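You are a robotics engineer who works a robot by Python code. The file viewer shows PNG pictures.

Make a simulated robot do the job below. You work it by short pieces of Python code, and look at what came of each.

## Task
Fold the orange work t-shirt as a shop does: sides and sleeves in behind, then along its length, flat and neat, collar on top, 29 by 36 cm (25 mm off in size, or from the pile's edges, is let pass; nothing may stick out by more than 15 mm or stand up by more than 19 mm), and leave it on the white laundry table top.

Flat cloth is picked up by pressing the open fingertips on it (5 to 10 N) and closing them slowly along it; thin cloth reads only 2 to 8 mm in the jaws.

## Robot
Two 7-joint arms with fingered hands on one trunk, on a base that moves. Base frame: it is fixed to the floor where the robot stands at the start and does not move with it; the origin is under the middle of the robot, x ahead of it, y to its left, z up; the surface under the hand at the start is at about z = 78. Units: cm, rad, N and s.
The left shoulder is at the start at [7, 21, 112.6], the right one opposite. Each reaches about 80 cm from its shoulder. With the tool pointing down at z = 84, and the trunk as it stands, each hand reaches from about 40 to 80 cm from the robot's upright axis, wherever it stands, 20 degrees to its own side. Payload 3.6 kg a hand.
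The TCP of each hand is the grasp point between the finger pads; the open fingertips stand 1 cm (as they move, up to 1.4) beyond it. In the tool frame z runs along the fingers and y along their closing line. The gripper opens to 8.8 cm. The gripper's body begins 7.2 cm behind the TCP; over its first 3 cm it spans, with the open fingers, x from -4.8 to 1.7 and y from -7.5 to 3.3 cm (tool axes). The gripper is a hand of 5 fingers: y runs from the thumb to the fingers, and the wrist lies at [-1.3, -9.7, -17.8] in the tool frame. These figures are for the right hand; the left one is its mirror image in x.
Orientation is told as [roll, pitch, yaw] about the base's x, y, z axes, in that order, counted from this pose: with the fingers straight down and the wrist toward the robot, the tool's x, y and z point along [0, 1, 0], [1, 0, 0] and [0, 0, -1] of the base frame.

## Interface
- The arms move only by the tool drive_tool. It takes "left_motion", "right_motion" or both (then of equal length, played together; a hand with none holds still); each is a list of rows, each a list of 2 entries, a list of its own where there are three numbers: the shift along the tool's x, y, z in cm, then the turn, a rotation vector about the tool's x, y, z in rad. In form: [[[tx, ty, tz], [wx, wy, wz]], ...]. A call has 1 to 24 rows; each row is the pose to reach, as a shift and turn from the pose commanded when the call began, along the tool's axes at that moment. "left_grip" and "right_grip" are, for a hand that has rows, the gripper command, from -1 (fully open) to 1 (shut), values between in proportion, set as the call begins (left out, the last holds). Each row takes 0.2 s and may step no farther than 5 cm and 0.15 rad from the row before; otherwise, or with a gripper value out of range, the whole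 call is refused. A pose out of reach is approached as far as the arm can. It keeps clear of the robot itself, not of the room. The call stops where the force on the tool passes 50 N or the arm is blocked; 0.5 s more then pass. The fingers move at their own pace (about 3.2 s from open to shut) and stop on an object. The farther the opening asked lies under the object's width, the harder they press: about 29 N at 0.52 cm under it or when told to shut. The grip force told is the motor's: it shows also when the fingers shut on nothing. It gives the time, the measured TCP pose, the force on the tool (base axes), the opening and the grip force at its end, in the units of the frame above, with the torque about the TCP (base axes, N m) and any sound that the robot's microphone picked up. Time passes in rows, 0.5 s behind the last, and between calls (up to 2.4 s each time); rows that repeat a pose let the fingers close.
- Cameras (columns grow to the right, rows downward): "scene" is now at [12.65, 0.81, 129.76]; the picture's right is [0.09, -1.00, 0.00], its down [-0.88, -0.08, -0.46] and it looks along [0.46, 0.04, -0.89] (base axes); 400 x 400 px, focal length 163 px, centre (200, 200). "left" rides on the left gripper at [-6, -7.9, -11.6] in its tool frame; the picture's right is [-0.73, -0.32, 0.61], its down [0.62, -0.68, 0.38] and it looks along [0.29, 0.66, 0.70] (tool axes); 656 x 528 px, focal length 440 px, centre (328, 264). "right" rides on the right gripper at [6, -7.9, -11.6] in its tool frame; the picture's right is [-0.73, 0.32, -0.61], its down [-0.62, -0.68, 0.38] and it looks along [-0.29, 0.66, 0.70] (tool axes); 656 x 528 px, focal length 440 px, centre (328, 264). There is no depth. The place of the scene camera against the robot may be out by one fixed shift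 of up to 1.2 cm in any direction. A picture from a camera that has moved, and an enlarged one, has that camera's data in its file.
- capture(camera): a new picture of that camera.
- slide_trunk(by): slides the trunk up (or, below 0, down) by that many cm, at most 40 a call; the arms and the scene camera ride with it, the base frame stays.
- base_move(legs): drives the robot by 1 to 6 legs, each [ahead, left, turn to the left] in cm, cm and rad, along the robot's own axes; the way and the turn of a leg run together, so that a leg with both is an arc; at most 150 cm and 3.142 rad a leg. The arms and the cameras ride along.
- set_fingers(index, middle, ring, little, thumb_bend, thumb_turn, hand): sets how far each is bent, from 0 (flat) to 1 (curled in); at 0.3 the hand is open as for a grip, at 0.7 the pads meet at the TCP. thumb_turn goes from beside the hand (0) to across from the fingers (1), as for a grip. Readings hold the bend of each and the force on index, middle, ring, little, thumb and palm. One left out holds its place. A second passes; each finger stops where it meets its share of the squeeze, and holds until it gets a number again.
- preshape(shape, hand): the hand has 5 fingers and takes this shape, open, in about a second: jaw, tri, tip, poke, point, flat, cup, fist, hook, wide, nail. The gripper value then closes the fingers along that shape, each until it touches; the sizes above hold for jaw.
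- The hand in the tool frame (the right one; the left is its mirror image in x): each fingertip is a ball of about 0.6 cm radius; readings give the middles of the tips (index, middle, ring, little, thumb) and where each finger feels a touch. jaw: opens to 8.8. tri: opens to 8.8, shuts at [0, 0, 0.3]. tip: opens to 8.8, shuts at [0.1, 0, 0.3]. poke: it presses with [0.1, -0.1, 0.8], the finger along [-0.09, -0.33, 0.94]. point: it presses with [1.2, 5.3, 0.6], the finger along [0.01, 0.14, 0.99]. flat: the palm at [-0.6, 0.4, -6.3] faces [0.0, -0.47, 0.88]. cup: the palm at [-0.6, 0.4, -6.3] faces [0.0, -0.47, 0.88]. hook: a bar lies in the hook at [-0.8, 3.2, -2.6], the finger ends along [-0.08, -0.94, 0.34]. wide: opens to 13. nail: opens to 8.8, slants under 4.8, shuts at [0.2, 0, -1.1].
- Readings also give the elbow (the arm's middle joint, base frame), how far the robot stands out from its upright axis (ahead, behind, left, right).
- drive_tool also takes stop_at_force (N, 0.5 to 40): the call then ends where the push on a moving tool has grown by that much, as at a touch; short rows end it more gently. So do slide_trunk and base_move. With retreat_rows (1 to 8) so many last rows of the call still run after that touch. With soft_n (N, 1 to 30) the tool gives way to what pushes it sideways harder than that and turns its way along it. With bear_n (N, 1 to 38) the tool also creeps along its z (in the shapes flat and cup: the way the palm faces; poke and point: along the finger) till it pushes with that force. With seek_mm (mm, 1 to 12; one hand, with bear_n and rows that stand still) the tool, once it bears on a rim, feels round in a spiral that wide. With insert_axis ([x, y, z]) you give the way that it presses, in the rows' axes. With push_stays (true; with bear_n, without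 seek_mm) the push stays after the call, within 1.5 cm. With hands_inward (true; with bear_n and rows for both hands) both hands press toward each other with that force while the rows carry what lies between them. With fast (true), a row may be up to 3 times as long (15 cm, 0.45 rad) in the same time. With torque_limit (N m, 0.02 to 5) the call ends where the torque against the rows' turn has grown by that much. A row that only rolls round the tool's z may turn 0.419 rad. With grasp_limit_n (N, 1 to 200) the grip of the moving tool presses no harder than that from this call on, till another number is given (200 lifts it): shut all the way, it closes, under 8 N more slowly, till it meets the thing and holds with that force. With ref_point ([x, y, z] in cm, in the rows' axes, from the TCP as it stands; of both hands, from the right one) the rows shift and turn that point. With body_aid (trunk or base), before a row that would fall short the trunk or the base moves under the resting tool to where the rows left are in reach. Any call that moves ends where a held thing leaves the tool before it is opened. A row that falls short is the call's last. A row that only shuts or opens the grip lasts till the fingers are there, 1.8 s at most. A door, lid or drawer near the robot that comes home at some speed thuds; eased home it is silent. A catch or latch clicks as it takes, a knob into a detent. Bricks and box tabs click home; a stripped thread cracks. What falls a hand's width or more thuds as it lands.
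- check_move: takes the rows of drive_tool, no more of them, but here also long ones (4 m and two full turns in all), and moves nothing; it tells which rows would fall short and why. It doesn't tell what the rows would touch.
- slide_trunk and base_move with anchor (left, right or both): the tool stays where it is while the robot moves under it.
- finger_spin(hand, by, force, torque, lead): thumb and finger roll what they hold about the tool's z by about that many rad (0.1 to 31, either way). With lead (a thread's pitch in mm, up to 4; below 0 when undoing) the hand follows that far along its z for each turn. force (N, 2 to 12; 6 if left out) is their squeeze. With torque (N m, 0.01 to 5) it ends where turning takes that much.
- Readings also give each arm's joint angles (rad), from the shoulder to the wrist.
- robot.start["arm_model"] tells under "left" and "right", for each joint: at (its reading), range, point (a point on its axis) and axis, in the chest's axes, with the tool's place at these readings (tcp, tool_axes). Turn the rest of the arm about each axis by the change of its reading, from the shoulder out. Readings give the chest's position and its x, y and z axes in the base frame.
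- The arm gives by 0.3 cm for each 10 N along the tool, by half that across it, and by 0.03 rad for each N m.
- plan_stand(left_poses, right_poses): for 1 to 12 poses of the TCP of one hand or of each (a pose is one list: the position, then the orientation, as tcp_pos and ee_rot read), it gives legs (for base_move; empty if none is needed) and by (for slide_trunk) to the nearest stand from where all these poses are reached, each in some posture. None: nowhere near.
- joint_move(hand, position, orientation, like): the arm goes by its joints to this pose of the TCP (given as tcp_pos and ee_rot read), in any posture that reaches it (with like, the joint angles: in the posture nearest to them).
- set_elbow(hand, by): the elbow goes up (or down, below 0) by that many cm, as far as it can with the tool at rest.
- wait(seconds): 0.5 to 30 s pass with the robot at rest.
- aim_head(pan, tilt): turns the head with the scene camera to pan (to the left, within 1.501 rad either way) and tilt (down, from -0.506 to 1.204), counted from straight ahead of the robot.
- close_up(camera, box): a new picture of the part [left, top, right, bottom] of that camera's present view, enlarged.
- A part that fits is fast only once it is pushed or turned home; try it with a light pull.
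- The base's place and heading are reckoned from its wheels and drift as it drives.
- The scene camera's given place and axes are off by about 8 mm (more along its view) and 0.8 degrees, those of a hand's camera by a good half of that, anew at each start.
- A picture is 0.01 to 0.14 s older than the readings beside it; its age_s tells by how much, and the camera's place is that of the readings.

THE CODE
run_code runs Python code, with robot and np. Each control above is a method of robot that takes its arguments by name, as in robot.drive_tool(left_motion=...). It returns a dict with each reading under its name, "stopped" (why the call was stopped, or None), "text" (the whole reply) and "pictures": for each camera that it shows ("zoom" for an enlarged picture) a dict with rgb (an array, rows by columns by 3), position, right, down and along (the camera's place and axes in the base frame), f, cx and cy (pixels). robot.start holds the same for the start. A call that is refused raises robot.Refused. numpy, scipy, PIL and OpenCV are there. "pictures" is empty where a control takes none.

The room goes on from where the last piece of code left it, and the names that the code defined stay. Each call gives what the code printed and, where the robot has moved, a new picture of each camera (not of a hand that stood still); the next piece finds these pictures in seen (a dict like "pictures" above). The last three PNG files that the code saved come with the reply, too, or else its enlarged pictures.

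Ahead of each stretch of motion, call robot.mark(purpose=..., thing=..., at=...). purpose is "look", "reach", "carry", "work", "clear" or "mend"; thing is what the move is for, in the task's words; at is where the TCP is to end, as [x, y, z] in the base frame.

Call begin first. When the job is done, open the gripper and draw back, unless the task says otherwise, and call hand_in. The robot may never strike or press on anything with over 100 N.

Request:
begin()

```text
The code runs in /workdir/runs/start0.
time_s: 0.0
left_tcp_pos: [40.08, 36.82, 97.34]
left_ee_rot: [0.0, -0.002, 0.0]
left_wrist_force: [0.0, 0.0, 0.0]
left_moment: [0.0, 0.0, 0.0]
left_gripper_width: 8.78
left_grasp_force: 0.0
left_shape: jaw
left_bend: [0.3, 0.3, 0.3, 0.3, 0.3, 0.97]
left_finger forces: [0.0, 0.1, 0.1, 0.1, 0.0, 0.0]
left_fingertips: [[-0.46, 4.85, 0.23], [0.89, 5.04, 0.34], [2.29, 5.07, 0.0], [3.58, 4.81, -1.6], [0.01, -5.03, 0.09]]
left_joint angles: [0.543, 1.92, -0.614, 2.337, 1.307, -0.815, 0.777]
left_elbow: [4.4, 50.4, 121.5]
right_tcp_pos: [47.4, -0.56, 107.98]
right_ee_rot: [-0.002, 0.002, 0.0]
right_wrist_force: [0.0, 0.0, 0.0]
right_moment: [0.0, 0.0, 0.0]
right_gripper_width: 8.78
right_grasp_force: 0.0
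right_shape: jaw
right_bend: [0.3, 0.3, 0.3, 0.3, 0.3, 0.97]
right_finger forces: [0.0, 0.0, 0.0, 0.1, 0.1, 0.0]
right_fingertips: [[0.5, 4.87, 0.2], [-0.9, 5.08, 0.25], [-2.32, 5.02, 0.02], [-3.6, 4.79, -1.58], [0.05, -5.05, 0.09]]
right_joint angles: [2.414, 0.325, -2.037, 1.953, -1.539, 1.129, -1.564]
right_elbow: [27.9, -28.3, 134.1]
trunk travel left (down, up): [-66.2, 27.8]
robot x, y, heading: [0.03, 0.07, -0.0]
stands out: [54.0, 27.0, 58.0, 35.0]
chest position: [0.21, 0.15, 112.62]
chest axes: [[1.0, 0.0, -0.0019], [0.0, 1.0, -0.0013], [0.0019, 0.0013, 1.0]]
head pan, tilt: [0.086, 1.089]
at 0 s; pictures: scene, right, left
```

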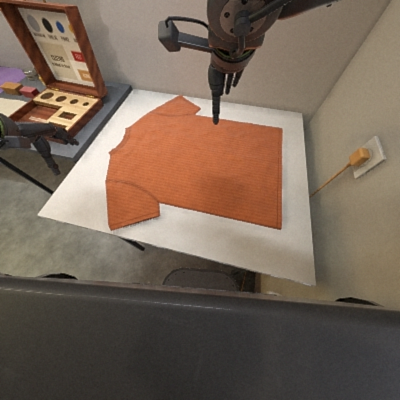

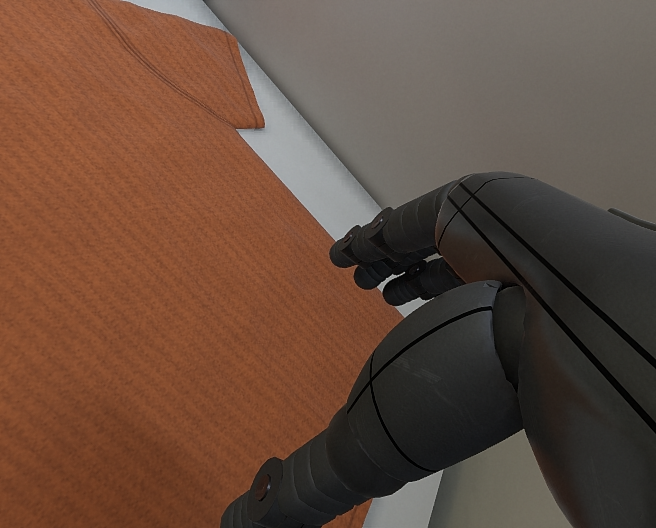

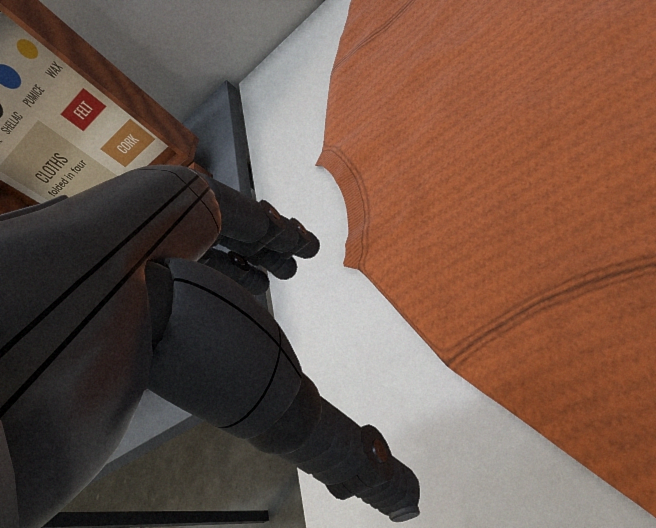

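```python
import numpy as np, cv2
from PIL import Image
print(robot.start.keys())
for k,v in robot.start['pictures'].items():
    print(k,{a:(b if a!='rgb' else b.shape) for a,b in v.items()})
print(robot.start['arm_model'])
z=robot.close_up(camera='scene',box=[20,60,340,300])
print(z['text'])
print({a:(b if a!='rgb' else b.shape) for a,b in z['pictures']['zoom'].items()})
```

```text
dict_keys(['stopped', 'text', 'time_s', 'left_tcp_pos', 'left_ee_rot', 'left_wrist_force', 'left_moment', 'left_gripper_width', 'left_grasp_force', 'left_shape', 'left_bend', 'left_finger forces', 'left_fingertips', 'left_joint angles', 'left_elbow', 'right_tcp_pos', 'right_ee_rot', 'right_wrist_force', 'right_moment', 'right_gripper_width', 'right_grasp_force', 'right_shape', 'right_bend', 'right_finger forces', 'right_fingertips', 'right_joint angles', 'right_elbow', 'trunk travel left (down, up)', 'robot x, y, heading', 'stands out', 'chest position', 'chest axes', 'head pan, tilt', 'pictures', 'arm_model'])
scene {'position': array([ 12.65,   0.81, 129.76]), 'right': array([ 0.0857, -0.9963,  0.0011]), 'down': array([-0.8838, -0.0765, -0.4615]), 'along': array([ 0.4599,  0.0385, -0.8871]), 'f': 162.7, 'cx': 200.0, 'cy': 200.0, 'age_s': 0.047, 'rgb': (400, 400, 3)}
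right {'position': array([ 39.67,   5.41, 119.67]), 'right': array([ 0.3243, -0.7254,  0.6072]), 'down': array([-0.6829, -0.6237, -0.3803]), 'along': array([ 0.6546, -0.2914, -0.6976]), 'f': 439.8, 'cx': 328.0, 'cy': 264.0, 'age_s': 0.021, 'rgb': (528, 656, 3)}
left {'position': array([ 32.27,  30.87, 108.95]), 'right': array([-0.3238, -0.7263, -0.6064]), 'down': array([-0.6811,  0.6237, -0.3834]), 'along': array([ 0.6567,  0.2889, -0.6966]), 'f': 439.8, 'cx': 328.0, 'cy': 264.0, 'age_s': 0.033, 'rgb': (528, 656, 3)}
{'left': {'at': [0.54315, 1.91969, -0.61453, 2.33769, 1.30778, -0.81524, 0.7765], 'range': [[-1.15192, 2.96706], [-0.40143, 2.56563], [-2.56563, 2.56563], [0.03491, 2.51327], [-2.86234, 2.86234], [-1.41372, 1.41372], [-3.00197, 3.00197]], 'point': [[6.79, 14.09, 0.05], [6.79, 20.88, 0.05], [5.15, 29.53, 2.76], [4.2, 50.27, 8.95], [13.53, 47.89, 7.32], [29.93, 37.79, 2.72], [33.26, 37.8, -1.65]], 'axis': [[0.0, -1.0, -0.0013], [0.8551, -0.0007, 0.5185], [0.1773, -0.9394, -0.2936], [-0.0949, 0.2806, -0.9551], [-0.8284, 0.5099, 0.2321], [-0.5578, -0.7123, -0.4261], [-0.6058, -0.0016, 0.7956]], 'slides': [False, False, False, False, False, False, False], 'tcp': [39.71, 36.57, -15.01], 'tool_axes': [[0.0003, 1.0, 0.0022], [1.0, -0.0003, 0.005], [0.005, 0.0022, -1.0]]}, 'right': {'at': [2.41327, 0.32463, -2.0375, 1.95302, -1.54008, 1.12993, -1.56399], 'range': [[-1.15192, 2.96706], [-0.40143, 2.56563], [-2.56563, 2.56563], [0.03491, 2.51327], [-2.86234, 2.86234], [-1.41372, 1.41372], [-3.00197, 3.00197]], 'point': [[6.79, -14.38, 0.01], [6.79, -21.18, 0.0], [12.58, -24.12, 6.52], [27.63, -28.53, 21.48], [32.25, -20.04, 20.1], [37.26, -2.12, 13.32], [40.58, -2.12, 8.93]], 'axis': [[0.0, -1.0, -0.0013], [0.7476, 0.0009, -0.6641], [0.6295, -0.3199, 0.7081], [-0.5724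, 0.4255, 0.701], [0.2528, 0.9048, -0.3427], [-0.7973, -0.0059, -0.6036], [0.6036, 0.001, -0.7973]], 'slides': [False, False, False, False, False, False, False], 'tcp': [46.99, -0.84, -4.44], 'tool_axes': [[0.0001, 1.0, 0.0013], [1.0, -0.0001, 0.0023], [0.0023, 0.0013, -1.0]]}}
1.25 times; it has an f, cx and cy of its own
{'position': array([ 12.65,   0.81, 129.76]), 'right': array([ 0.0857, -0.9963,  0.0011]), 'down': array([-0.8838, -0.0765, -0.4615]), 'along': array([ 0.4599,  0.0385, -0.8871]), 'f': 203.3, 'cx': 225.0, 'cy': 225.0, 'age_s': 0.047, 'rgb': (400, 400, 3)}
at 0 s; pictures: 002_zoom.png
```

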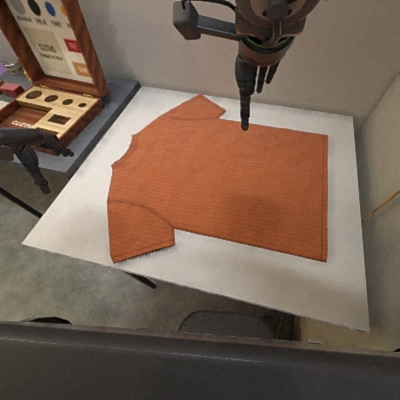

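```python
def proj(p,P):
    P=np.asarray(P,float); d=P-p['position']
    zc=d@p['along']
    return np.stack([p['cx']+p['f']*(d@p['right'])/zc, p['cy']+p['f']*(d@p['down'])/zc],-1), zc
def unproj(p,u,v,z=78.0):
    d=p['along']+p['right']*(u-p['cx'])/p['f']+p['down']*(v-p['cy'])/p['f']
    t=(z-p['position'][2])/d[2]
    return p['position']+t*d
def ortho(pics,x0=15,x1=115,y0=-55,y1=65,s=8,z=78.0,grid=True):
    H=int((x1-x0)*s);W=int((y1-y0)*s)
    xs=x1-(np.arange(H)+.5)/s; ys=y1-(np.arange(W)+.5)/s
    X,Y=np.meshgrid(xs,ys,indexing='ij')
    P=np.stack([X,Y,np.full_like(X,z)],-1)
    out=np.zeros((H,W,3),np.uint8)
    for p in pics:
        uv,zc=proj(p,P)
        h,w=p['rgb'].shape[:2]
        m=(zc>0)&(uv[...,0]>1)&(uv[...,0]<w-2)&(uv[...,1]>1)&(uv[...,1]<h-2)
        im=cv2.remap(np.ascontiguousarray(p['rgb']),(uv[...,0]-.5).astype(np.float32),(uv[...,1]-.5).astype(np.float32),cv2.INTER_LINEAR)
        out[m]=im[m]
    if grid:
        o=out.copy()
        for x in range(int(np.ceil(x0/10)*10),int(x1)+1,10):
            r=int((x1-x)*s); cv2.line(o,(0,r),(W,r),(0,255,255),1); cv2.putText(out,str(x),(2,r-2),0,0.45,(255,255,0),1);cv2.putText(o,str(x),(2,r-2),0,0.45,(255,255,0),1)
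        for y in range(int(np.ceil(y0/10)*10),int(y1)+1,10):
            c=int((y1-y)*s); cv2.line(o,(c,0),(c,H),(0,255,255),1); cv2.putText(out,str(y),(c+2,12),0,0.45,(255,255,0),1);cv2.putText(o,str(y),(c+2,12),0,0.45,(255,255,0),1)
        out=cv2.addWeighted(out,0.7,o,0.3,0)
    return out
def tiles(box,size=100,cam='scene'):
    l,t,r,b=box; out=[]
    for v in range(t,b,size-6):
        for u in range(l,r,size-6):
            uu=min(u,400-size); vv=min(v,400-size)
            out.append(robot.close_up(camera=cam,box=[uu,vv,uu+size,vv+size])['pictures']['zoom'])
    return out
def save(im,name): Image.fromarray(im).save(name)
T0=tiles([30,75,320,290],100)
S0=robot.start['pictures']
save(ortho([S0['scene']]+T0),'o0.png')
save(ortho([S0['right']]),'o0r.png')
save(ortho([S0['left']]),'o0l.png')
```

```text
at 0 s; pictures: o0.png, o0r.png, o0l.png
```

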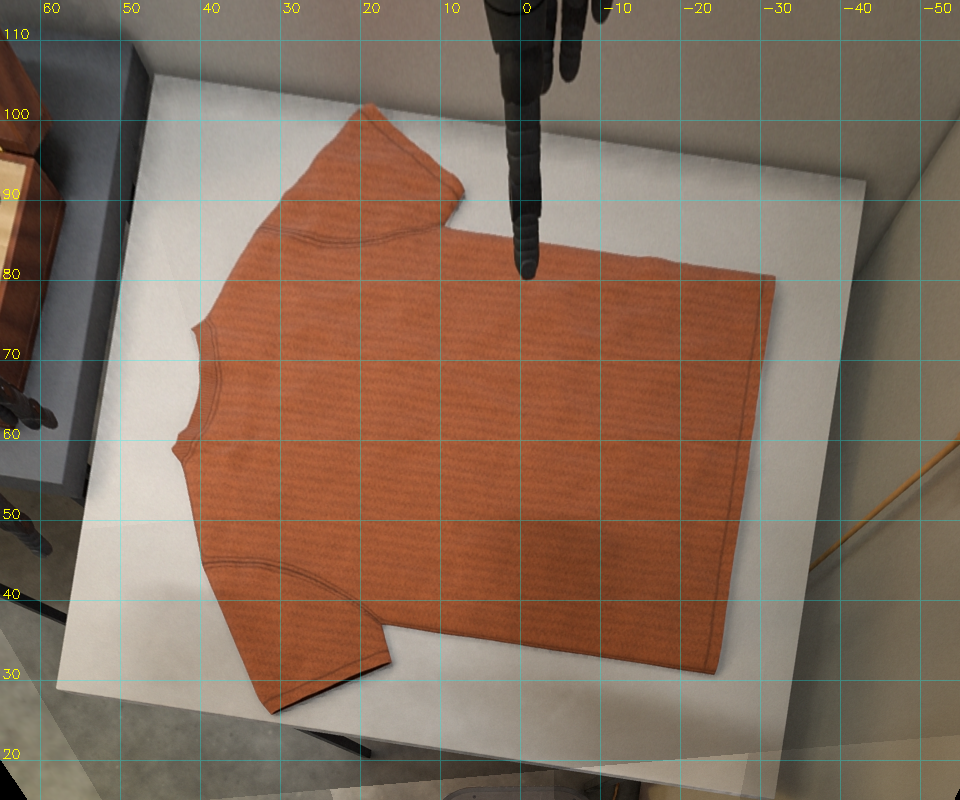

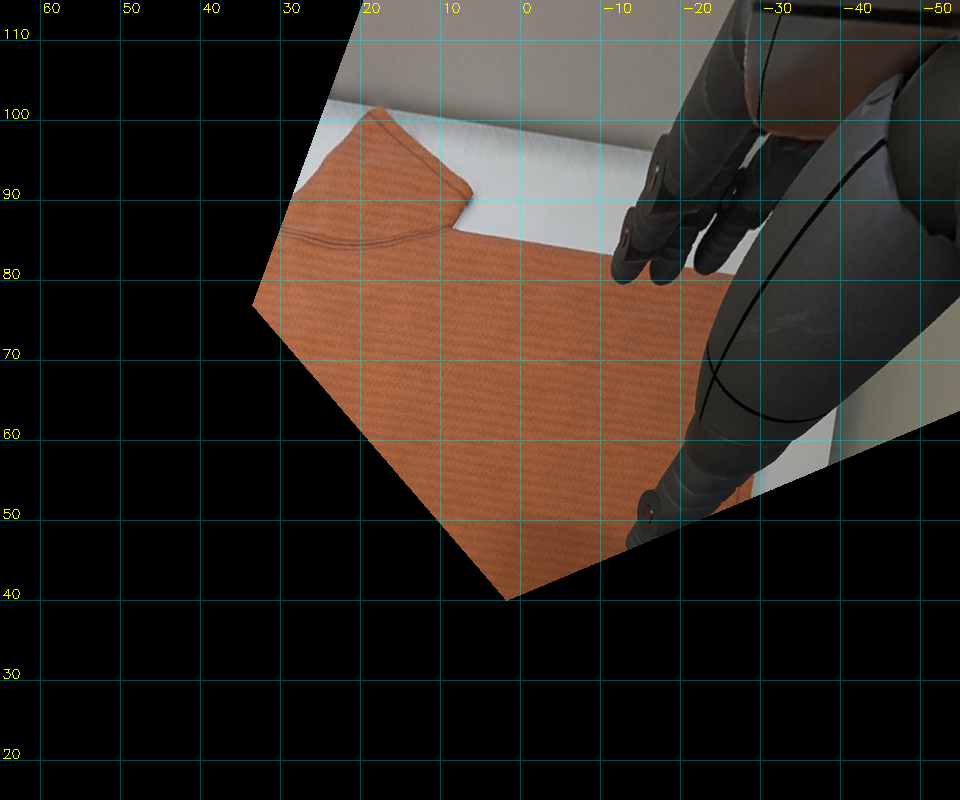

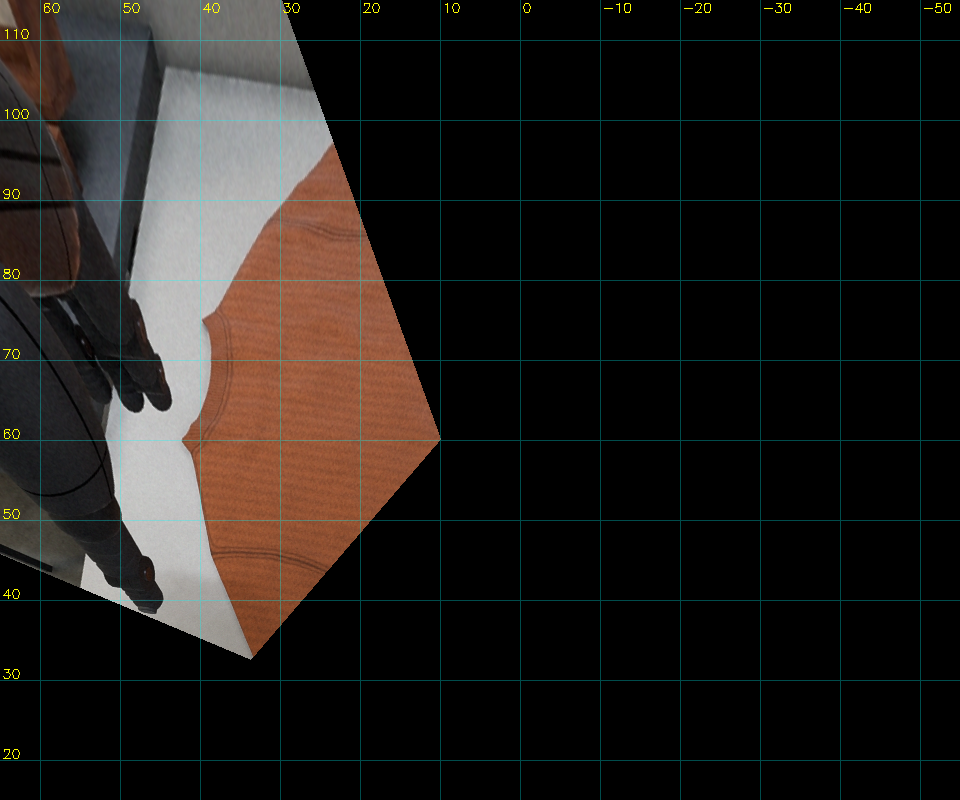

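```python
a=robot.close_up(camera='left',box=[290,120,450,280])['pictures']['zoom']
b=robot.close_up(camera='scene',box=[95,170,175,250])['pictures']['zoom']
c=robot.close_up(camera='scene',box=[110,210,310,330])['pictures']['zoom']
d=robot.close_up(camera='right',box=[170,10,300,140])['pictures']['zoom']
print(a['rgb'].shape,b['rgb'].shape,c['rgb'].shape)
save(np.hstack([a['rgb'],d['rgb']]),'z1.png')
save(np.hstack([b['rgb'],np.clip(c['rgb']*1.8,0,255).astype(np.uint8)]),'z2.png')
th=np.radians(-8.7); A=np.array([np.cos(th),np.sin(th),0]); B=np.array([-np.sin(th),np.cos(th),0]); O=np.array([55.55,-28.2,0])
def W(a,b,z): return O+A*a+B*b+np.array([0,0,z])
def AB(p): d=np.asarray(p)[:3]-O; return np.array([d@A,d@B,d[2]])
for aa,pitch in [(35,0),(35,-0.4),(30,0),(30,-0.4)]:
    r=robot.plan_stand(left_poses=[list(W(aa,50,79))+[0,pitch,th]],right_poses=[list(W(23,3,79))+[0,pitch,th]])
    print(aa,pitch,r['text'])
r=robot.plan_stand(left_poses=[list(W(-35,50,79))+[0,0,th],list(W(7,50,79))+[0,0,th]],right_poses=[list(W(-23,3,79))+[0,0,th],list(W(-5,3,79))+[0,0,th]])
print(r['text'])
```

```text
(528, 656, 3) (400, 400, 3) (400, 400, 3)
35 0 legs: [[22.5, 7.5, 0.0], [0.0, 0.0, -0.262]]
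by: -10.0
35 -0.4 legs: [[22.5, 7.5, 0.0], [0.0, 0.0, -0.262]]
by: -10.0
30 0 legs: [[22.5, 7.5, 0.0], [0.0, 0.0, -0.262]]
by: -10.0
30 -0.4 legs: [[22.5, 7.5, 0.0], [0.0, 0.0, -0.262]]
by: 0.0
legs: [[15.0, 7.5, 0.0]]
by: 10.0
at 0 s; pictures: scene, z1.png, z2.png
```

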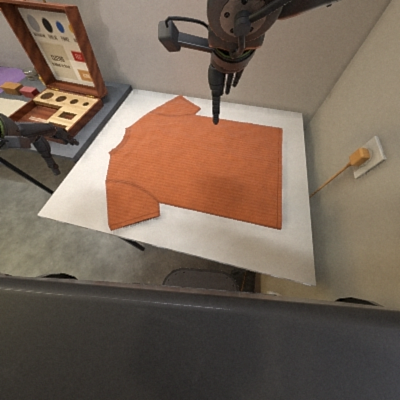

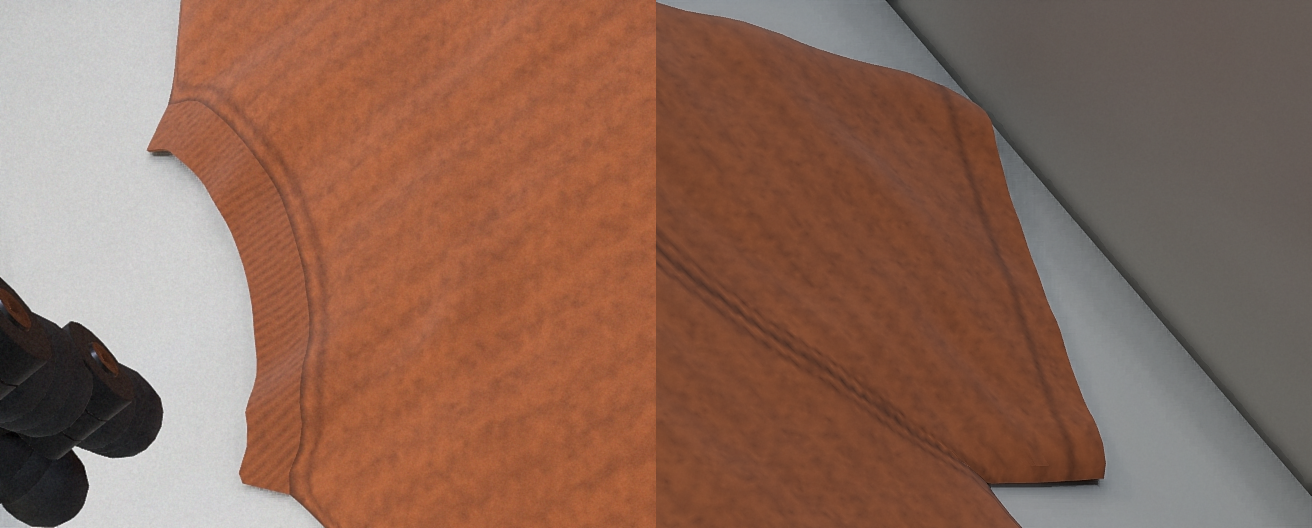

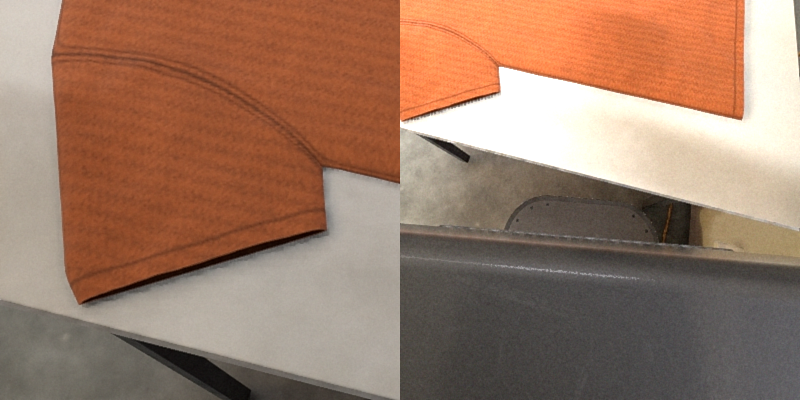

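```python
from scipy.spatial.transform import Rotation as Rot
from scipy.optimize import least_squares
AM=robot.start['arm_model']
R0=np.array([[0,1,0],[1,0,0],[0,0,-1.]]).T
def rpy2R(r): return Rot.from_euler('xyz',r).as_matrix()@R0
def R2rpy(R): return Rot.from_matrix(R@R0.T).as_euler('xyz')
def fk(h,q):
    m=AM[h]; R=np.eye(3); t=np.zeros(3); pts=[]
    for i in range(7):
        p=np.array(m['point'][i]); ax=np.array(m['axis'][i]); ax=ax/np.linalg.norm(ax)
        pts.append(R@p+t)
        Ri=Rot.from_rotvec(ax*(q[i]-m['at'][i])).as_matrix()
        t=R@(p-Ri@p)+t; R=R@Ri
    return R@np.array(m['tcp'])+t, R@np.array(m['tool_axes']).T, np.array(pts)
def ik(h,p,R,q0,wreg=0.3,margin=0.08):
    rg=np.array(AM[h]['range']); lo=rg[:,0]+margin; hi=rg[:,1]-margin
    q0=np.clip(q0,lo+1e-3,hi-1e-3)
    def f(q):
        P,RR,_=fk(h,q)
        return np.concatenate([P-p,30*Rot.from_matrix(RR@R.T).as_rotvec(),wreg*(q-q0)])
    s=least_squares(f,q0,bounds=(lo,hi))
    e=f(s.x)
    return s.x,np.linalg.norm(e[:3]),np.linalg.norm(e[3:6])/30
np.set_printoptions(precision=2,suppress=True,linewidth=170)
ql=np.array(robot.start['left_joint angles'])
for cz in [105,113,120,127]:
    print('chest',cz)
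    for pitch in [0,0.5,-0.5]:
        ok=[]
        for x in range(20,86,3):
            best=min([ik('left',np.array([x,12,79.2-cz]),rpy2R([0,pitch,0]),q0,0.05)[1:] for q0 in [ql,np.array([0.3,0.3,0,1.5,1.5,-0.8,0.])]],key=lambda e:e[0]+30*e[1])
            if best[0]<0.2 and best[1]<0.02: ok.append(x)
        print('  pitch',pitch,ok[0],ok[-1],len(ok))
```

```text
chest 105
  pitch 0 41 74 12
  pitch 0.5 32 65 12
  pitch -0.5 44 80 13
chest 113
  pitch 0 38 74 13
  pitch 0.5 29 65 13
  pitch -0.5 35 77 15
chest 120
  pitch 0 26 71 16
  pitch 0.5 23 62 14
  pitch -0.5 20 74 19
chest 127
  pitch 0 20 68 17
  pitch 0.5 20 59 14
  pitch -0.5 20 68 17
at 0 s; pictures: none, as the robot has not moved
```

```python
robot.mark(purpose='look',thing='floor behind and to the left of the robot',at=[40.08,36.82,97.34])
r=robot.aim_head(pan=1.5,tilt=0.75)
p=robot.capture(camera='scene')['pictures']['scene']
print({a:(b if a!='rgb' else b.shape) for a,b in p.items()})
save(ortho([p],x0=-120,x1=80,y0=-40,y1=160,s=4,z=0),'floor.png')
```

```text
{'position': array([  5.95,  10.09, 132.74]), 'right': array([ 1.  , -0.07, -0.  ]), 'down': array([-0.05, -0.68, -0.73]), 'along': array([ 0.05,  0.73, -0.68]), 'f': 162.7, 'cx': 200.0, 'cy': 200.0, 'age_s': 0.047, 'rgb': (400, 400, 3)}
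at 2 s; pictures: scene, floor.png
```

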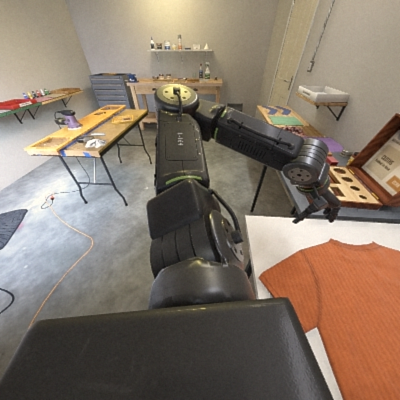

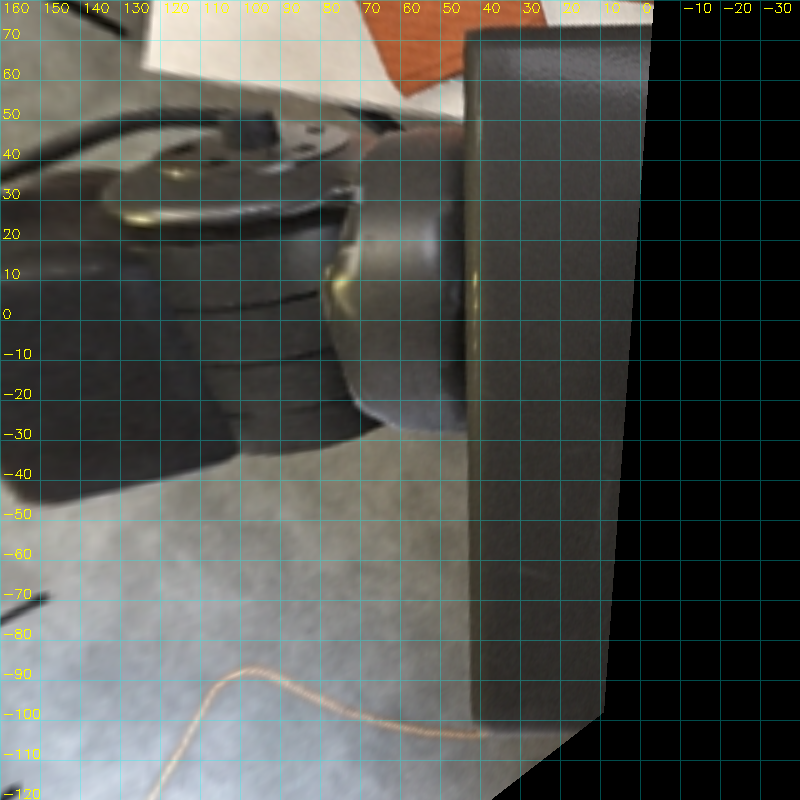

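```python
robot.mark(purpose='reach',thing='orange work t-shirt, near side',at=[28.0,55.7,106.0])
r=robot.aim_head(pan=-0.05,tilt=0.98)
r=robot.base_move(legs=[[-19.1,24.0,-0.152]])
print(r['text'])
r=robot.slide_trunk(by=9)
print(r['text'])
```

```text
time_s: 6.8
left_tcp_pos: [28.11, 55.71, 97.35]
left_ee_rot: [-0.002, 0.0, -0.154]
left_wrist_force: [0.0, 0.1, -0.1]
left_moment: [-0.02, 0.0, -0.01]
left_gripper_width: 8.78
left_grasp_force: 0.1
left_shape: jaw
left_bend: [0.3, 0.3, 0.3, 0.3, 0.3, 0.97]
left_finger forces: [0.0, 0.1, 0.0, 0.1, 0.1, 0.0]
left_fingertips: [[-0.46, 4.85, 0.23], [0.89, 5.04, 0.34], [2.29, 5.07, 0.0], [3.58, 4.81, -1.6], [0.01, -5.03, 0.09]]
left_joint angles: [0.543, 1.918, -0.613, 2.337, 1.311, -0.819, 0.775]
left_elbow: [-5.0, 74.7, 121.4]
right_tcp_pos: [29.61, 17.65, 107.96]
right_ee_rot: [-0.002, 0.003, -0.154]
right_wrist_force: [-1.0, -0.3, 0.7]
right_moment: [0.02, -0.06, 0.01]
right_gripper_width: 8.78
right_grasp_force: 0.1
right_shape: jaw
right_bend: [0.3, 0.3, 0.3, 0.3, 0.3, 0.97]
right_finger forces: [0.0, 0.1, 0.1, 0.0, 0.1, 0.0]
right_fingertips: [[0.5, 4.87, 0.2], [-0.9, 5.08, 0.25], [-2.32, 5.02, 0.02], [-3.6, 4.79, -1.58], [0.05, -5.05, 0.09]]
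right_joint angles: [2.414, 0.325, -2.037, 1.951, -1.539, 1.131, -1.566]
right_elbow: [6.0, -6.8, 134.1]
trunk travel left (down, up): [-66.2, 27.8]
robot x, y, heading: [-17.15, 25.39, -0.158]
stands out: [54.0, 27.0, 58.0, 35.0]
chest position: [-16.91, 25.58, 112.62]
chest axes: [[0.9882, -0.153, -0.0023], [0.153, 0.9882, -0.0009], [0.0024, 0.0006, 1.0]]
head pan, tilt: [-0.052, 0.979]
time_s: 8.5
left_tcp_pos: [28.12, 55.8, 106.26]
left_ee_rot: [-0.002, 0.0, -0.154]
left_wrist_force: [0.1, -0.2, 0.1]
left_moment: [0.0, 0.01, 0.0]
left_gripper_width: 8.78
left_grasp_force: 0.1
left_shape: jaw
left_bend: [0.3, 0.3, 0.3, 0.3, 0.3, 0.97]
left_finger forces: [0.0, 0.1, 0.1, 0.0, 0.0, 0.0]
left_fingertips: [[-0.46, 4.85, 0.23], [0.89, 5.04, 0.34], [2.29, 5.07, 0.0], [3.58, 4.81, -1.6], [0.01, -5.03, 0.09]]
left_joint angles: [0.543, 1.918, -0.614, 2.335, 1.311, -0.817, 0.773]
left_elbow: [-5.1, 74.7, 130.4]
right_tcp_pos: [29.64, 17.76, 116.9]
right_ee_rot: [-0.002, 0.003, -0.154]
right_wrist_force: [-0.4, 0.5, 0.2]
right_moment: [-0.06, -0.02, -0.06]
right_gripper_width: 8.78
right_grasp_force: 0.0
right_shape: jaw
right_bend: [0.3, 0.3, 0.3, 0.3, 0.3, 0.97]
right_finger forces: [0.0, 0.1, 0.0, 0.0, 0.1, 0.0]
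right_fingertips: [[0.5, 4.87, 0.2], [-0.9, 5.08, 0.25], [-2.32, 5.02, 0.02], [-3.6, 4.79, -1.58], [0.05, -5.05, 0.09]]
right_joint angles: [2.414, 0.323, -2.039, 1.951, -1.538, 1.129, -1.566]
right_elbow: [6.1, -6.7, 143.0]
trunk travel left (down, up): [-75.2, 18.8]
robot x, y, heading: [-17.15, 25.39, -0.158]
stands out: [54.0, 27.0, 58.0, 35.0]
chest position: [-16.9, 25.64, 121.57]
chest axes: [[0.9882, -0.153, -0.0021], [0.153, 0.9882, -0.0014], [0.0023, 0.0011, 1.0]]
head pan, tilt: [-0.052, 0.979]
at 8 s; pictures: scene, right, left
```

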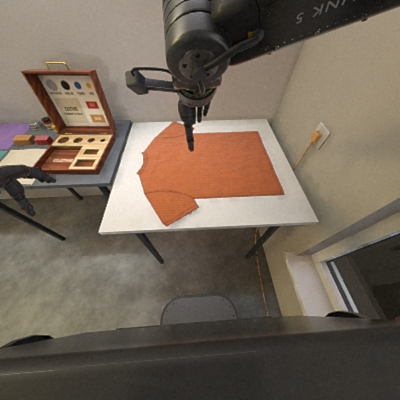

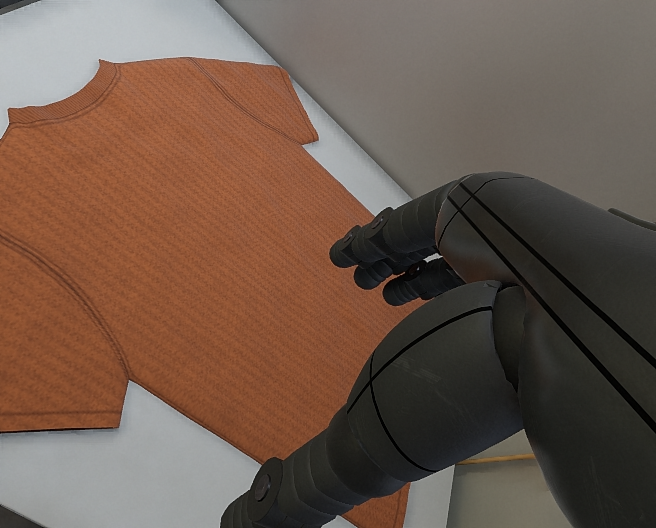

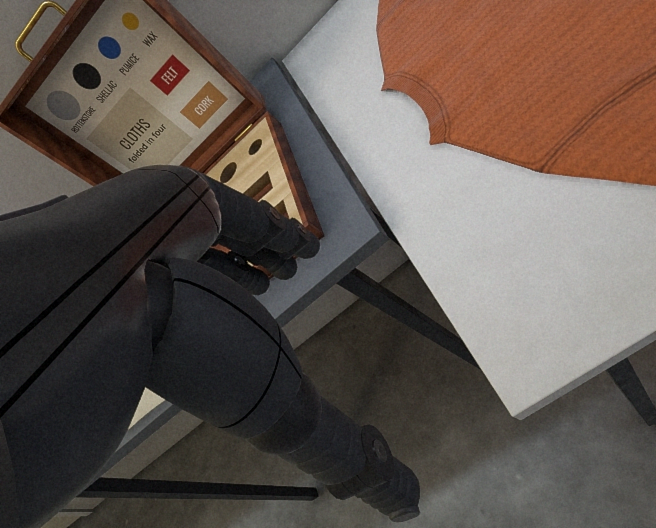

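```python
def orthoAB(pics,a0=-62,a1=45,b0=-15,b1=88,s=9,z=78.0,grid=True,step=10):
    H=int((a1-a0)*s);Wd=int((b1-b0)*s)
    aa=a1-(np.arange(H)+.5)/s; bb=b1-(np.arange(Wd)+.5)/s
    X,Y=np.meshgrid(aa,bb,indexing='ij')
    P=O+X[...,None]*A+Y[...,None]*B+np.array([0,0,z])
    out=np.zeros((H,Wd,3),np.uint8)
    for p in pics:
        uv,zc=proj(p,P)
        h,w=p['rgb'].shape[:2]
        m=(zc>0)&(uv[...,0]>1)&(uv[...,0]<w-2)&(uv[...,1]>1)&(uv[...,1]<h-2)
        im=cv2.remap(np.ascontiguousarray(p['rgb']),(uv[...,0]-.5).astype(np.float32),(uv[...,1]-.5).astype(np.float32),cv2.INTER_LINEAR)
        out[m]=im[m]
    if grid:
        o=out.copy()
        for x in range(int(np.ceil(a0/step)*step),int(a1)+1,step):
            r=int((a1-x)*s); cv2.line(o,(0,r),(Wd,r),(0,255,255),1)
            for q in (o,out): cv2.putText(q,str(x),(2,r-2),0,0.45,(0,90,255),1)
        for y in range(int(np.ceil(b0/step)*step),int(b1)+1,step):
            c=int((b1-y)*s); cv2.line(o,(c,0),(c,H),(0,255,255),1)
            for q in (o,out): cv2.putText(q,str(y),(c+2,12),0,0.45,(0,90,255),1)
        out=cv2.addWeighted(out,0.7,o,0.3,0)
    return out
S1=dict(seen)
T1=tiles([95,110,325,240],70)
save(orthoAB([S1['scene']]+T1),'o1.png')
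save(orthoAB([S1['right']]),'o1r.png')
save(orthoAB([S1['left']]),'o1l.png')
for z in [20,40,60,78]:
    print(z,unproj(S0['scene'],195,269,z)[:2],unproj(S0['scene'],163,281,z)[:2], AB(unproj(S1['scene'],198,294,z))[:2]-AB([-17.15,25.39,0])[:2], AB(unproj(S1['scene'],161,322,z))[:2]-AB([-17.15,25.39,0])[:2])
```

```text
20 [21.01  4.53] [12.69 23.11] [21.41  0.52] [ 8.29 22.94]
40 [19.48  3.85] [12.68 19.05] [20.1   0.41] [ 9.18 19.08]
60 [17.96  3.17] [12.68 14.98] [18.79  0.3 ] [10.06 15.22]
78 [16.59  2.56] [12.67 11.33] [17.61  0.2 ] [10.86 11.74]
at 8 s; pictures: o1.png, o1r.png, o1l.png
```

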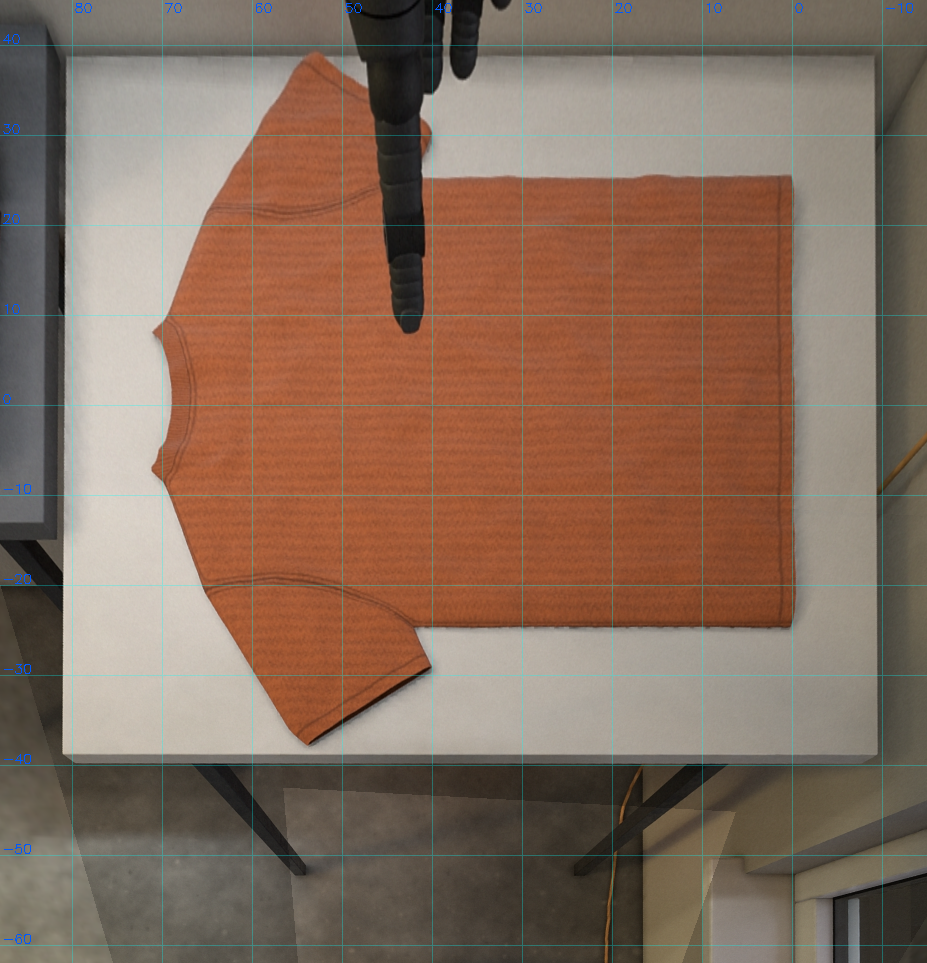

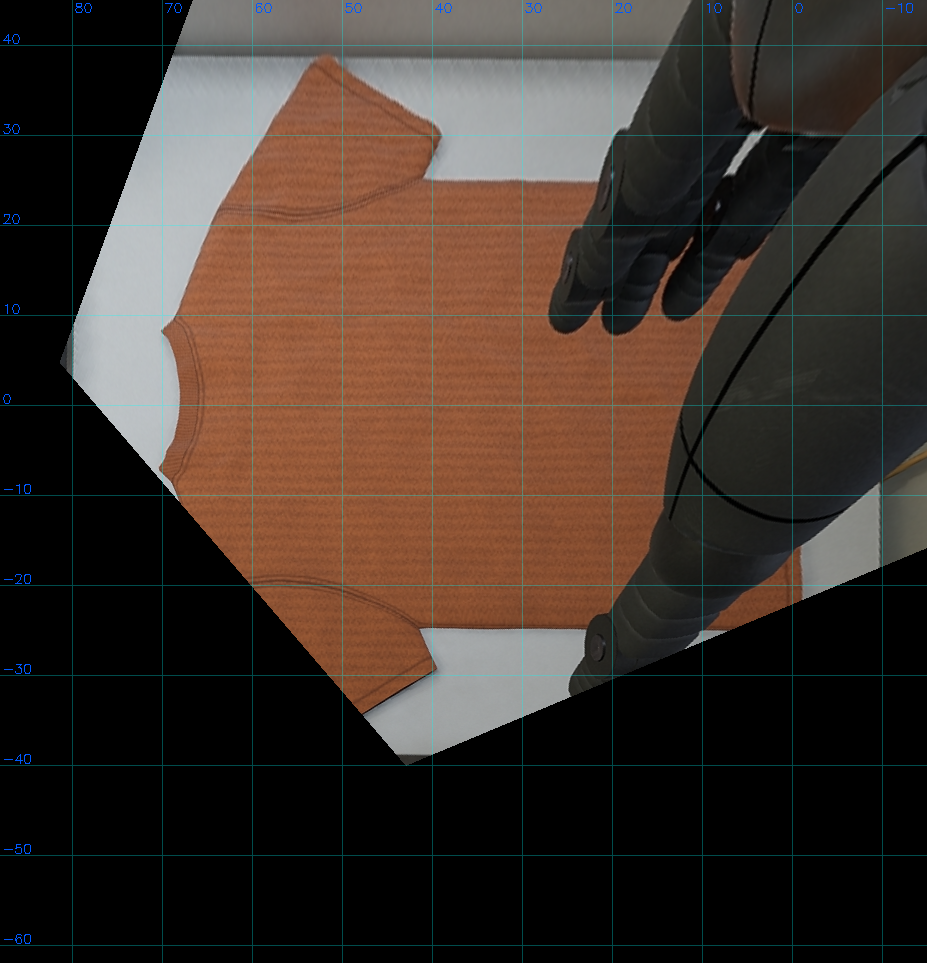

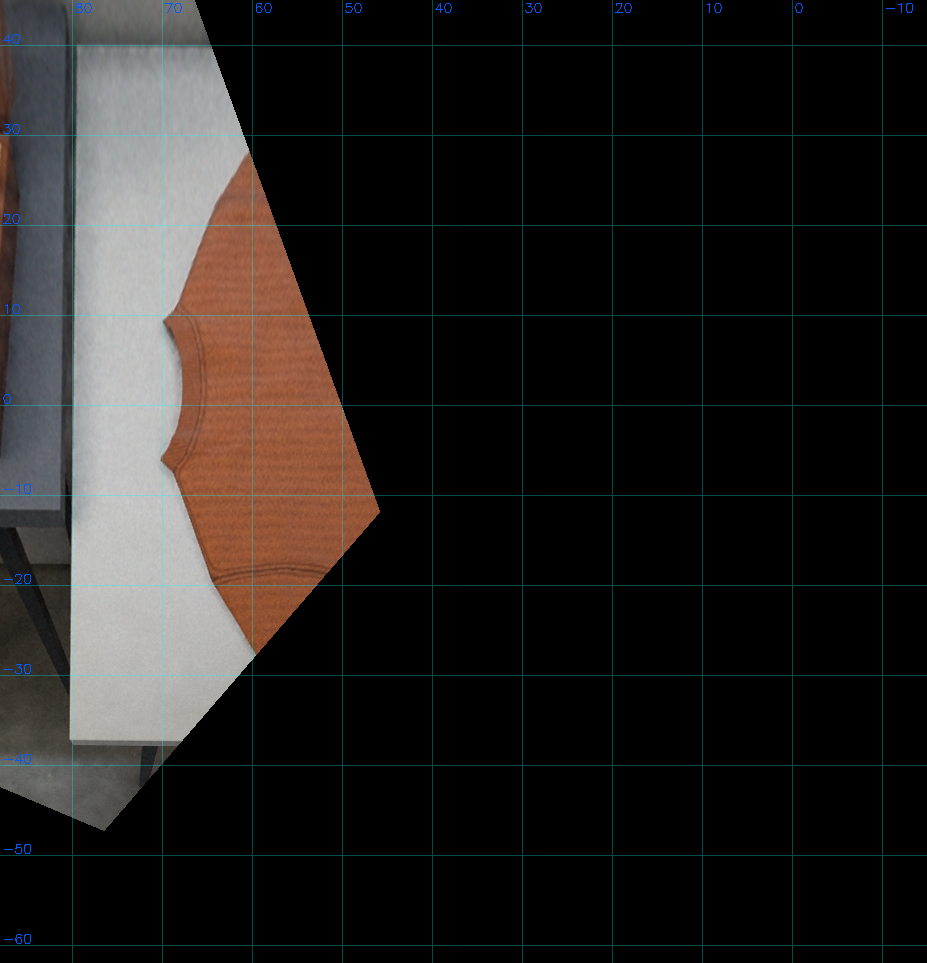

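```python
last=r
def upd(r):
    global last
    last=r; return r
def pose(h): return np.array(last[h+'_tcp_pos'],float), rpy2R(last[h+'_ee_rot'])
def Rt(pitch=0,yaw=0,roll=0):
    # tool orientation in table axes: yaw about z (from table a axis), pitch about own horizontal axis
    return Rot.from_euler('z',th+yaw).as_matrix()@Rot.from_euler('y',pitch).as_matrix()@Rot.from_euler('x',roll).as_matrix()@R0
def rows(h,poses,base=None):
    p0,Rr=base if base is not None else pose(h)
    return [[[float(x) for x in Rr.T@(p-p0)],[float(x) for x in Rot.from_matrix(Rr.T@R).as_rotvec()]] for p,R in poses]
from scipy.spatial.transform import Slerp
from scipy.interpolate import CubicSpline, PchipInterpolator
def ease(n):
    t=np.arange(1,n+1)/n
    return 0.45*t+0.55*(3*t**2-2*t**3)
def path(h,way,n,ts=None,start=None):
    w=[start if start is not None else pose(h)]+list(way)
    P=np.array([p for p,R in w])
    if ts is None:
        d=np.linalg.norm(np.diff(P,axis=0),axis=1)+1e-3; ts=np.concatenate([[0],np.cumsum(d)])/d.sum()
    f=PchipInterpolator(ts,P) if len(w)>2 else (lambda t:P[0]+np.outer(t,P[1]-P[0]))
    sl=Slerp(ts,Rot.from_matrix([R for p,R in w]))
    t=np.clip(ease(n),0,ts[-1])
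    return list(zip(f(t),sl(t).as_matrix()))
def show(r=None):
    r=r or last
    print('t',r['time_s'],'stopped:',r['stopped'],'base',AB(list(r['robot x, y, heading'][:2])+[0])[:2],round(r['robot x, y, heading'][2]-th,3),'chest z',r['chest position'][2])
    for h in ('left','right'):
        e=Rot.from_matrix(Rot.from_euler('z',-th).as_matrix()@rpy2R(r[h+'_ee_rot'])@R0.T).as_euler('xyz')
        F=np.array(r[h+'_wrist_force'])
        print(h,'ab',AB(r[h+'_tcp_pos']),'rpy',e,'F',np.array([F@A,F@B,F[2]]),'w',r[h+'_gripper_width'],'g',r[h+'_grasp_force'],'ff',r[h+'_finger forces'],'elbow',AB(r[h+'_elbow']))
        print('   q',r[h+'_joint angles'],'tips',r[h+'_fingertips'])
    ex=[l for l in r['text'].split('\n') if not any(l.startswith(k) for k in ('left_','right_','time_s','trunk','robot x','stands','chest','head'))]
    if ex: print(ex)
show()
L=[(W(-34,53,84),Rt()),(W(-34,53,79),Rt()),(W(-53,53,82),Rt()),(W(-46,53,95),Rt()),(W(-33,53,99),Rt(0.3)),(W(-20,53,90),Rt(0.3))]
Rr_=[(W(-22,3,84),Rt()),(W(-22,3,79),Rt()),(W(-41,3,82),Rt()),(W(-38,3,85),Rt()),(W(-33,3,87),Rt(0.3)),(W(-27,3,82),Rt(0.5))]
print(robot.check_move(left_motion=rows('left',L),right_motion=rows('right',Rr_))['text'])
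```

```text
t 8.5 stopped: None base [-79.97  41.98] -0.006 chest z 121.57
left ab [-39.82  78.88 106.26] rpy [-0.  0. -0.] F [ 0.13 -0.18  0.1 ] w 8.78 g 0.1 ff [0.0, 0.1, 0.1, 0.0, 0.0, 0.0] elbow [-75.52  92.54 130.4 ]
   q [0.543, 1.918, -0.614, 2.335, 1.311, -0.817, 0.773] tips [[-0.46, 4.85, 0.23], [0.89, 5.04, 0.34], [2.29, 5.07, 0.0], [3.58, 4.81, -1.6], [0.01, -5.03, 0.09]]
right ab [-32.56  41.51 116.9 ] rpy [-0.  0. -0.] F [-0.47  0.43  0.2 ] w 8.78 g 0.0 ff [0.0, 0.1, 0.0, 0.0, 0.1, 0.0] elbow [-52.13  13.77 143.  ]
   q [2.414, 0.323, -2.039, 1.951, -1.538, 1.129, -1.566] tips [[0.5, 4.87, 0.2], [-0.9, 5.08, 0.25], [-2.32, 5.02, 0.02], [-3.6, 4.79, -1.58], [0.05, -5.05, 0.09]]
left hand would fall short: row 3, 4 (row 3: joint 3, 6 at its end (1 is at the shoulder); short by 4.8 cm and 0.035 rad; another posture of the arm reaches the last pose; with body_aid the robot looks for a place from which the rows are in reach)
left fingertips at the last pose, as now bent (base frame): [[48.2, 25.9, 88.5], [48.4, 27.3, 88.4], [48.7, 28.7, 88.7], [49.2, 29.9, 90.3], [38.9, 27.8, 91.5]]
right fingertips at the last pose, as now bent (base frame): [[33.4, -21.4, 79.6], [33.2, -22.8, 79.5], [33.2, -24.2, 79.7], [33.5, -25.6, 81.2], [24.8, -20.6, 84.4]]
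at 8 s; pictures: scene
```

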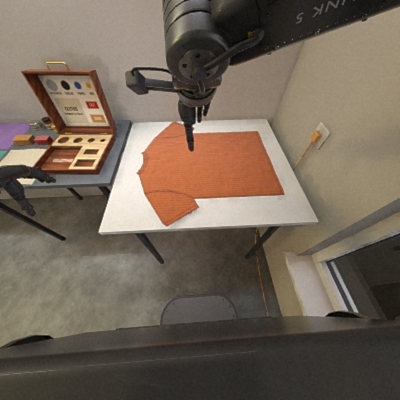

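```python
robot.mark(purpose='reach',thing='near sleeve and near hem corner of the t-shirt',at=list(W(-34,52.5,84)))
n=16
Lp=path('left',[(W(-34.2,52.5,84),Rt())],n)
Rp=path('right',[(W(-21.8,2.6,84),Rt())],n)
r=upd(robot.drive_tool(left_motion=rows('left',Lp),right_motion=rows('right',Rp),left_grip=0.1,right_grip=0.1))
show()
```

```text
t 13.0 stopped: None base [-79.97  41.98] -0.006 chest z 121.64
left ab [-34.23  52.42  84.18] rpy [ 0.  0. -0.] F [-0.08 -0.11 -0.2 ] w 3.93 g 0.1 ff [0.0, 0.0, 0.0, 0.1, 0.0, 0.0] elbow [-56.26  80.42 102.5 ]
   q [0.677, 0.689, -1.227, 2.049, 0.248, -1.403, 1.258] tips [[-0.45, 2.47, 0.28], [0.92, 2.47, 0.27], [2.32, 2.59, -0.02], [3.6, 2.75, -0.96], [0.03, -2.72, 0.19]]
right ab [-21.88   2.45  84.1 ] rpy [ 0. -0. -0.] F [-0.31  0.05  0.4 ] w 3.96 g 0.1 ff [0.0, 0.1, 0.0, 0.0, 0.0, 0.0] elbow [-55.11  -3.88 119.1 ]
   q [1.518, 1.021, -2.168, 1.386, -2.051, 0.372, -2.316] tips [[0.44, 2.56, 0.37], [-0.86, 2.61, 0.27], [-2.34, 2.64, 0.05], [-3.56, 2.73, -1.0], [-0.04, -2.57, 0.13]]
["left joints allow a turn about the tool's z of: [3.84, 0.0]", "right joints allow a turn about the tool's z of: [2.094, 0.0]"]
at 13 s; pictures: scene, right, left
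```

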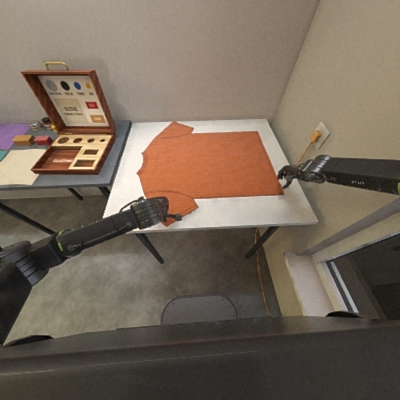

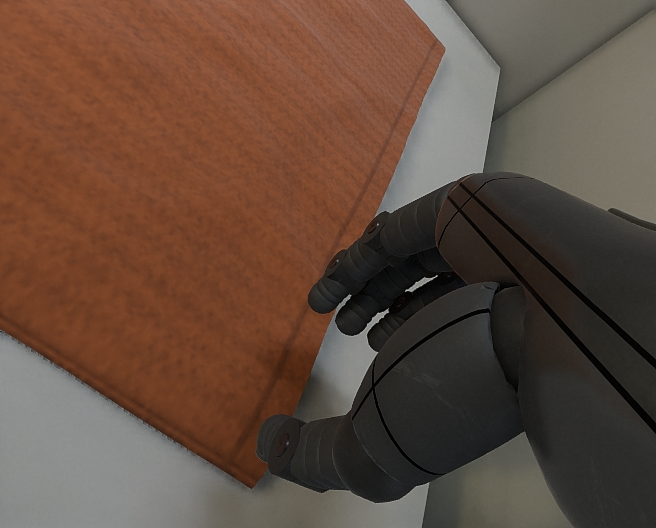

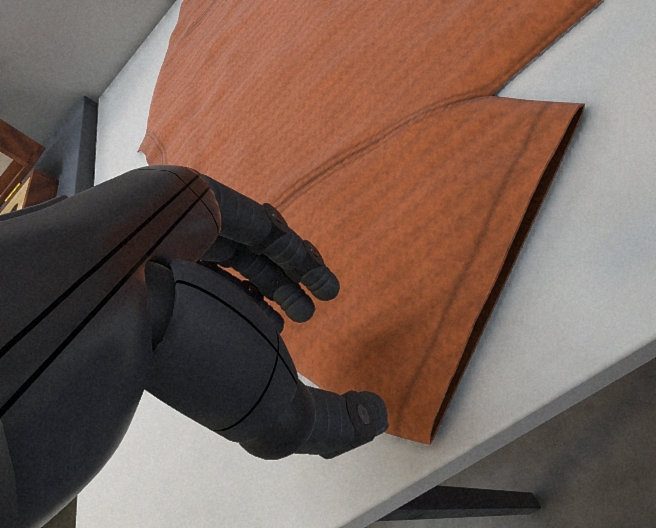

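```python
S2=dict(seen)
def tipsW(h,r=None):
    r=r or last
    p=np.array(r[h+'_tcp_pos']); R=rpy2R(r[h+'_ee_rot'])
    return np.array([p+R@np.array(t) for t in r[h+'_fingertips']])
def drawtips(im,h,a1,b1,s):
    for t in tipsW(h):
        q=AB(t); cv2.circle(im,(int((b1-q[1])*s),int((a1-q[0])*s)),int(0.6*s),(0,255,0),1)
    return im
l=drawtips(orthoAB([S2['left']],-44,-18,38,64,s=22,step=5),'left',-18,64,22)
rr=drawtips(orthoAB([S2['right']],-32,-6,-10,16,s=22,step=5),'right',-6,16,22)
save(np.hstack([l,rr]),'h.png')
ims=[]
for h in ('left','right'):
    im=S2[h]['rgb'].copy(); uv,_=proj(S2[h],tipsW(h))
    for u in uv: cv2.circle(im,(int(u[0]),int(u[1])),15,(0,255,0),1)
    ims.append(im)
save(np.hstack(ims),'h2.png')
T2=tiles([95,110,325,240],70)
save(orthoAB([S2['scene']]+T2),'o2.png')
```

```text
at 13 s; pictures: h.png, h2.png, o2.png
```

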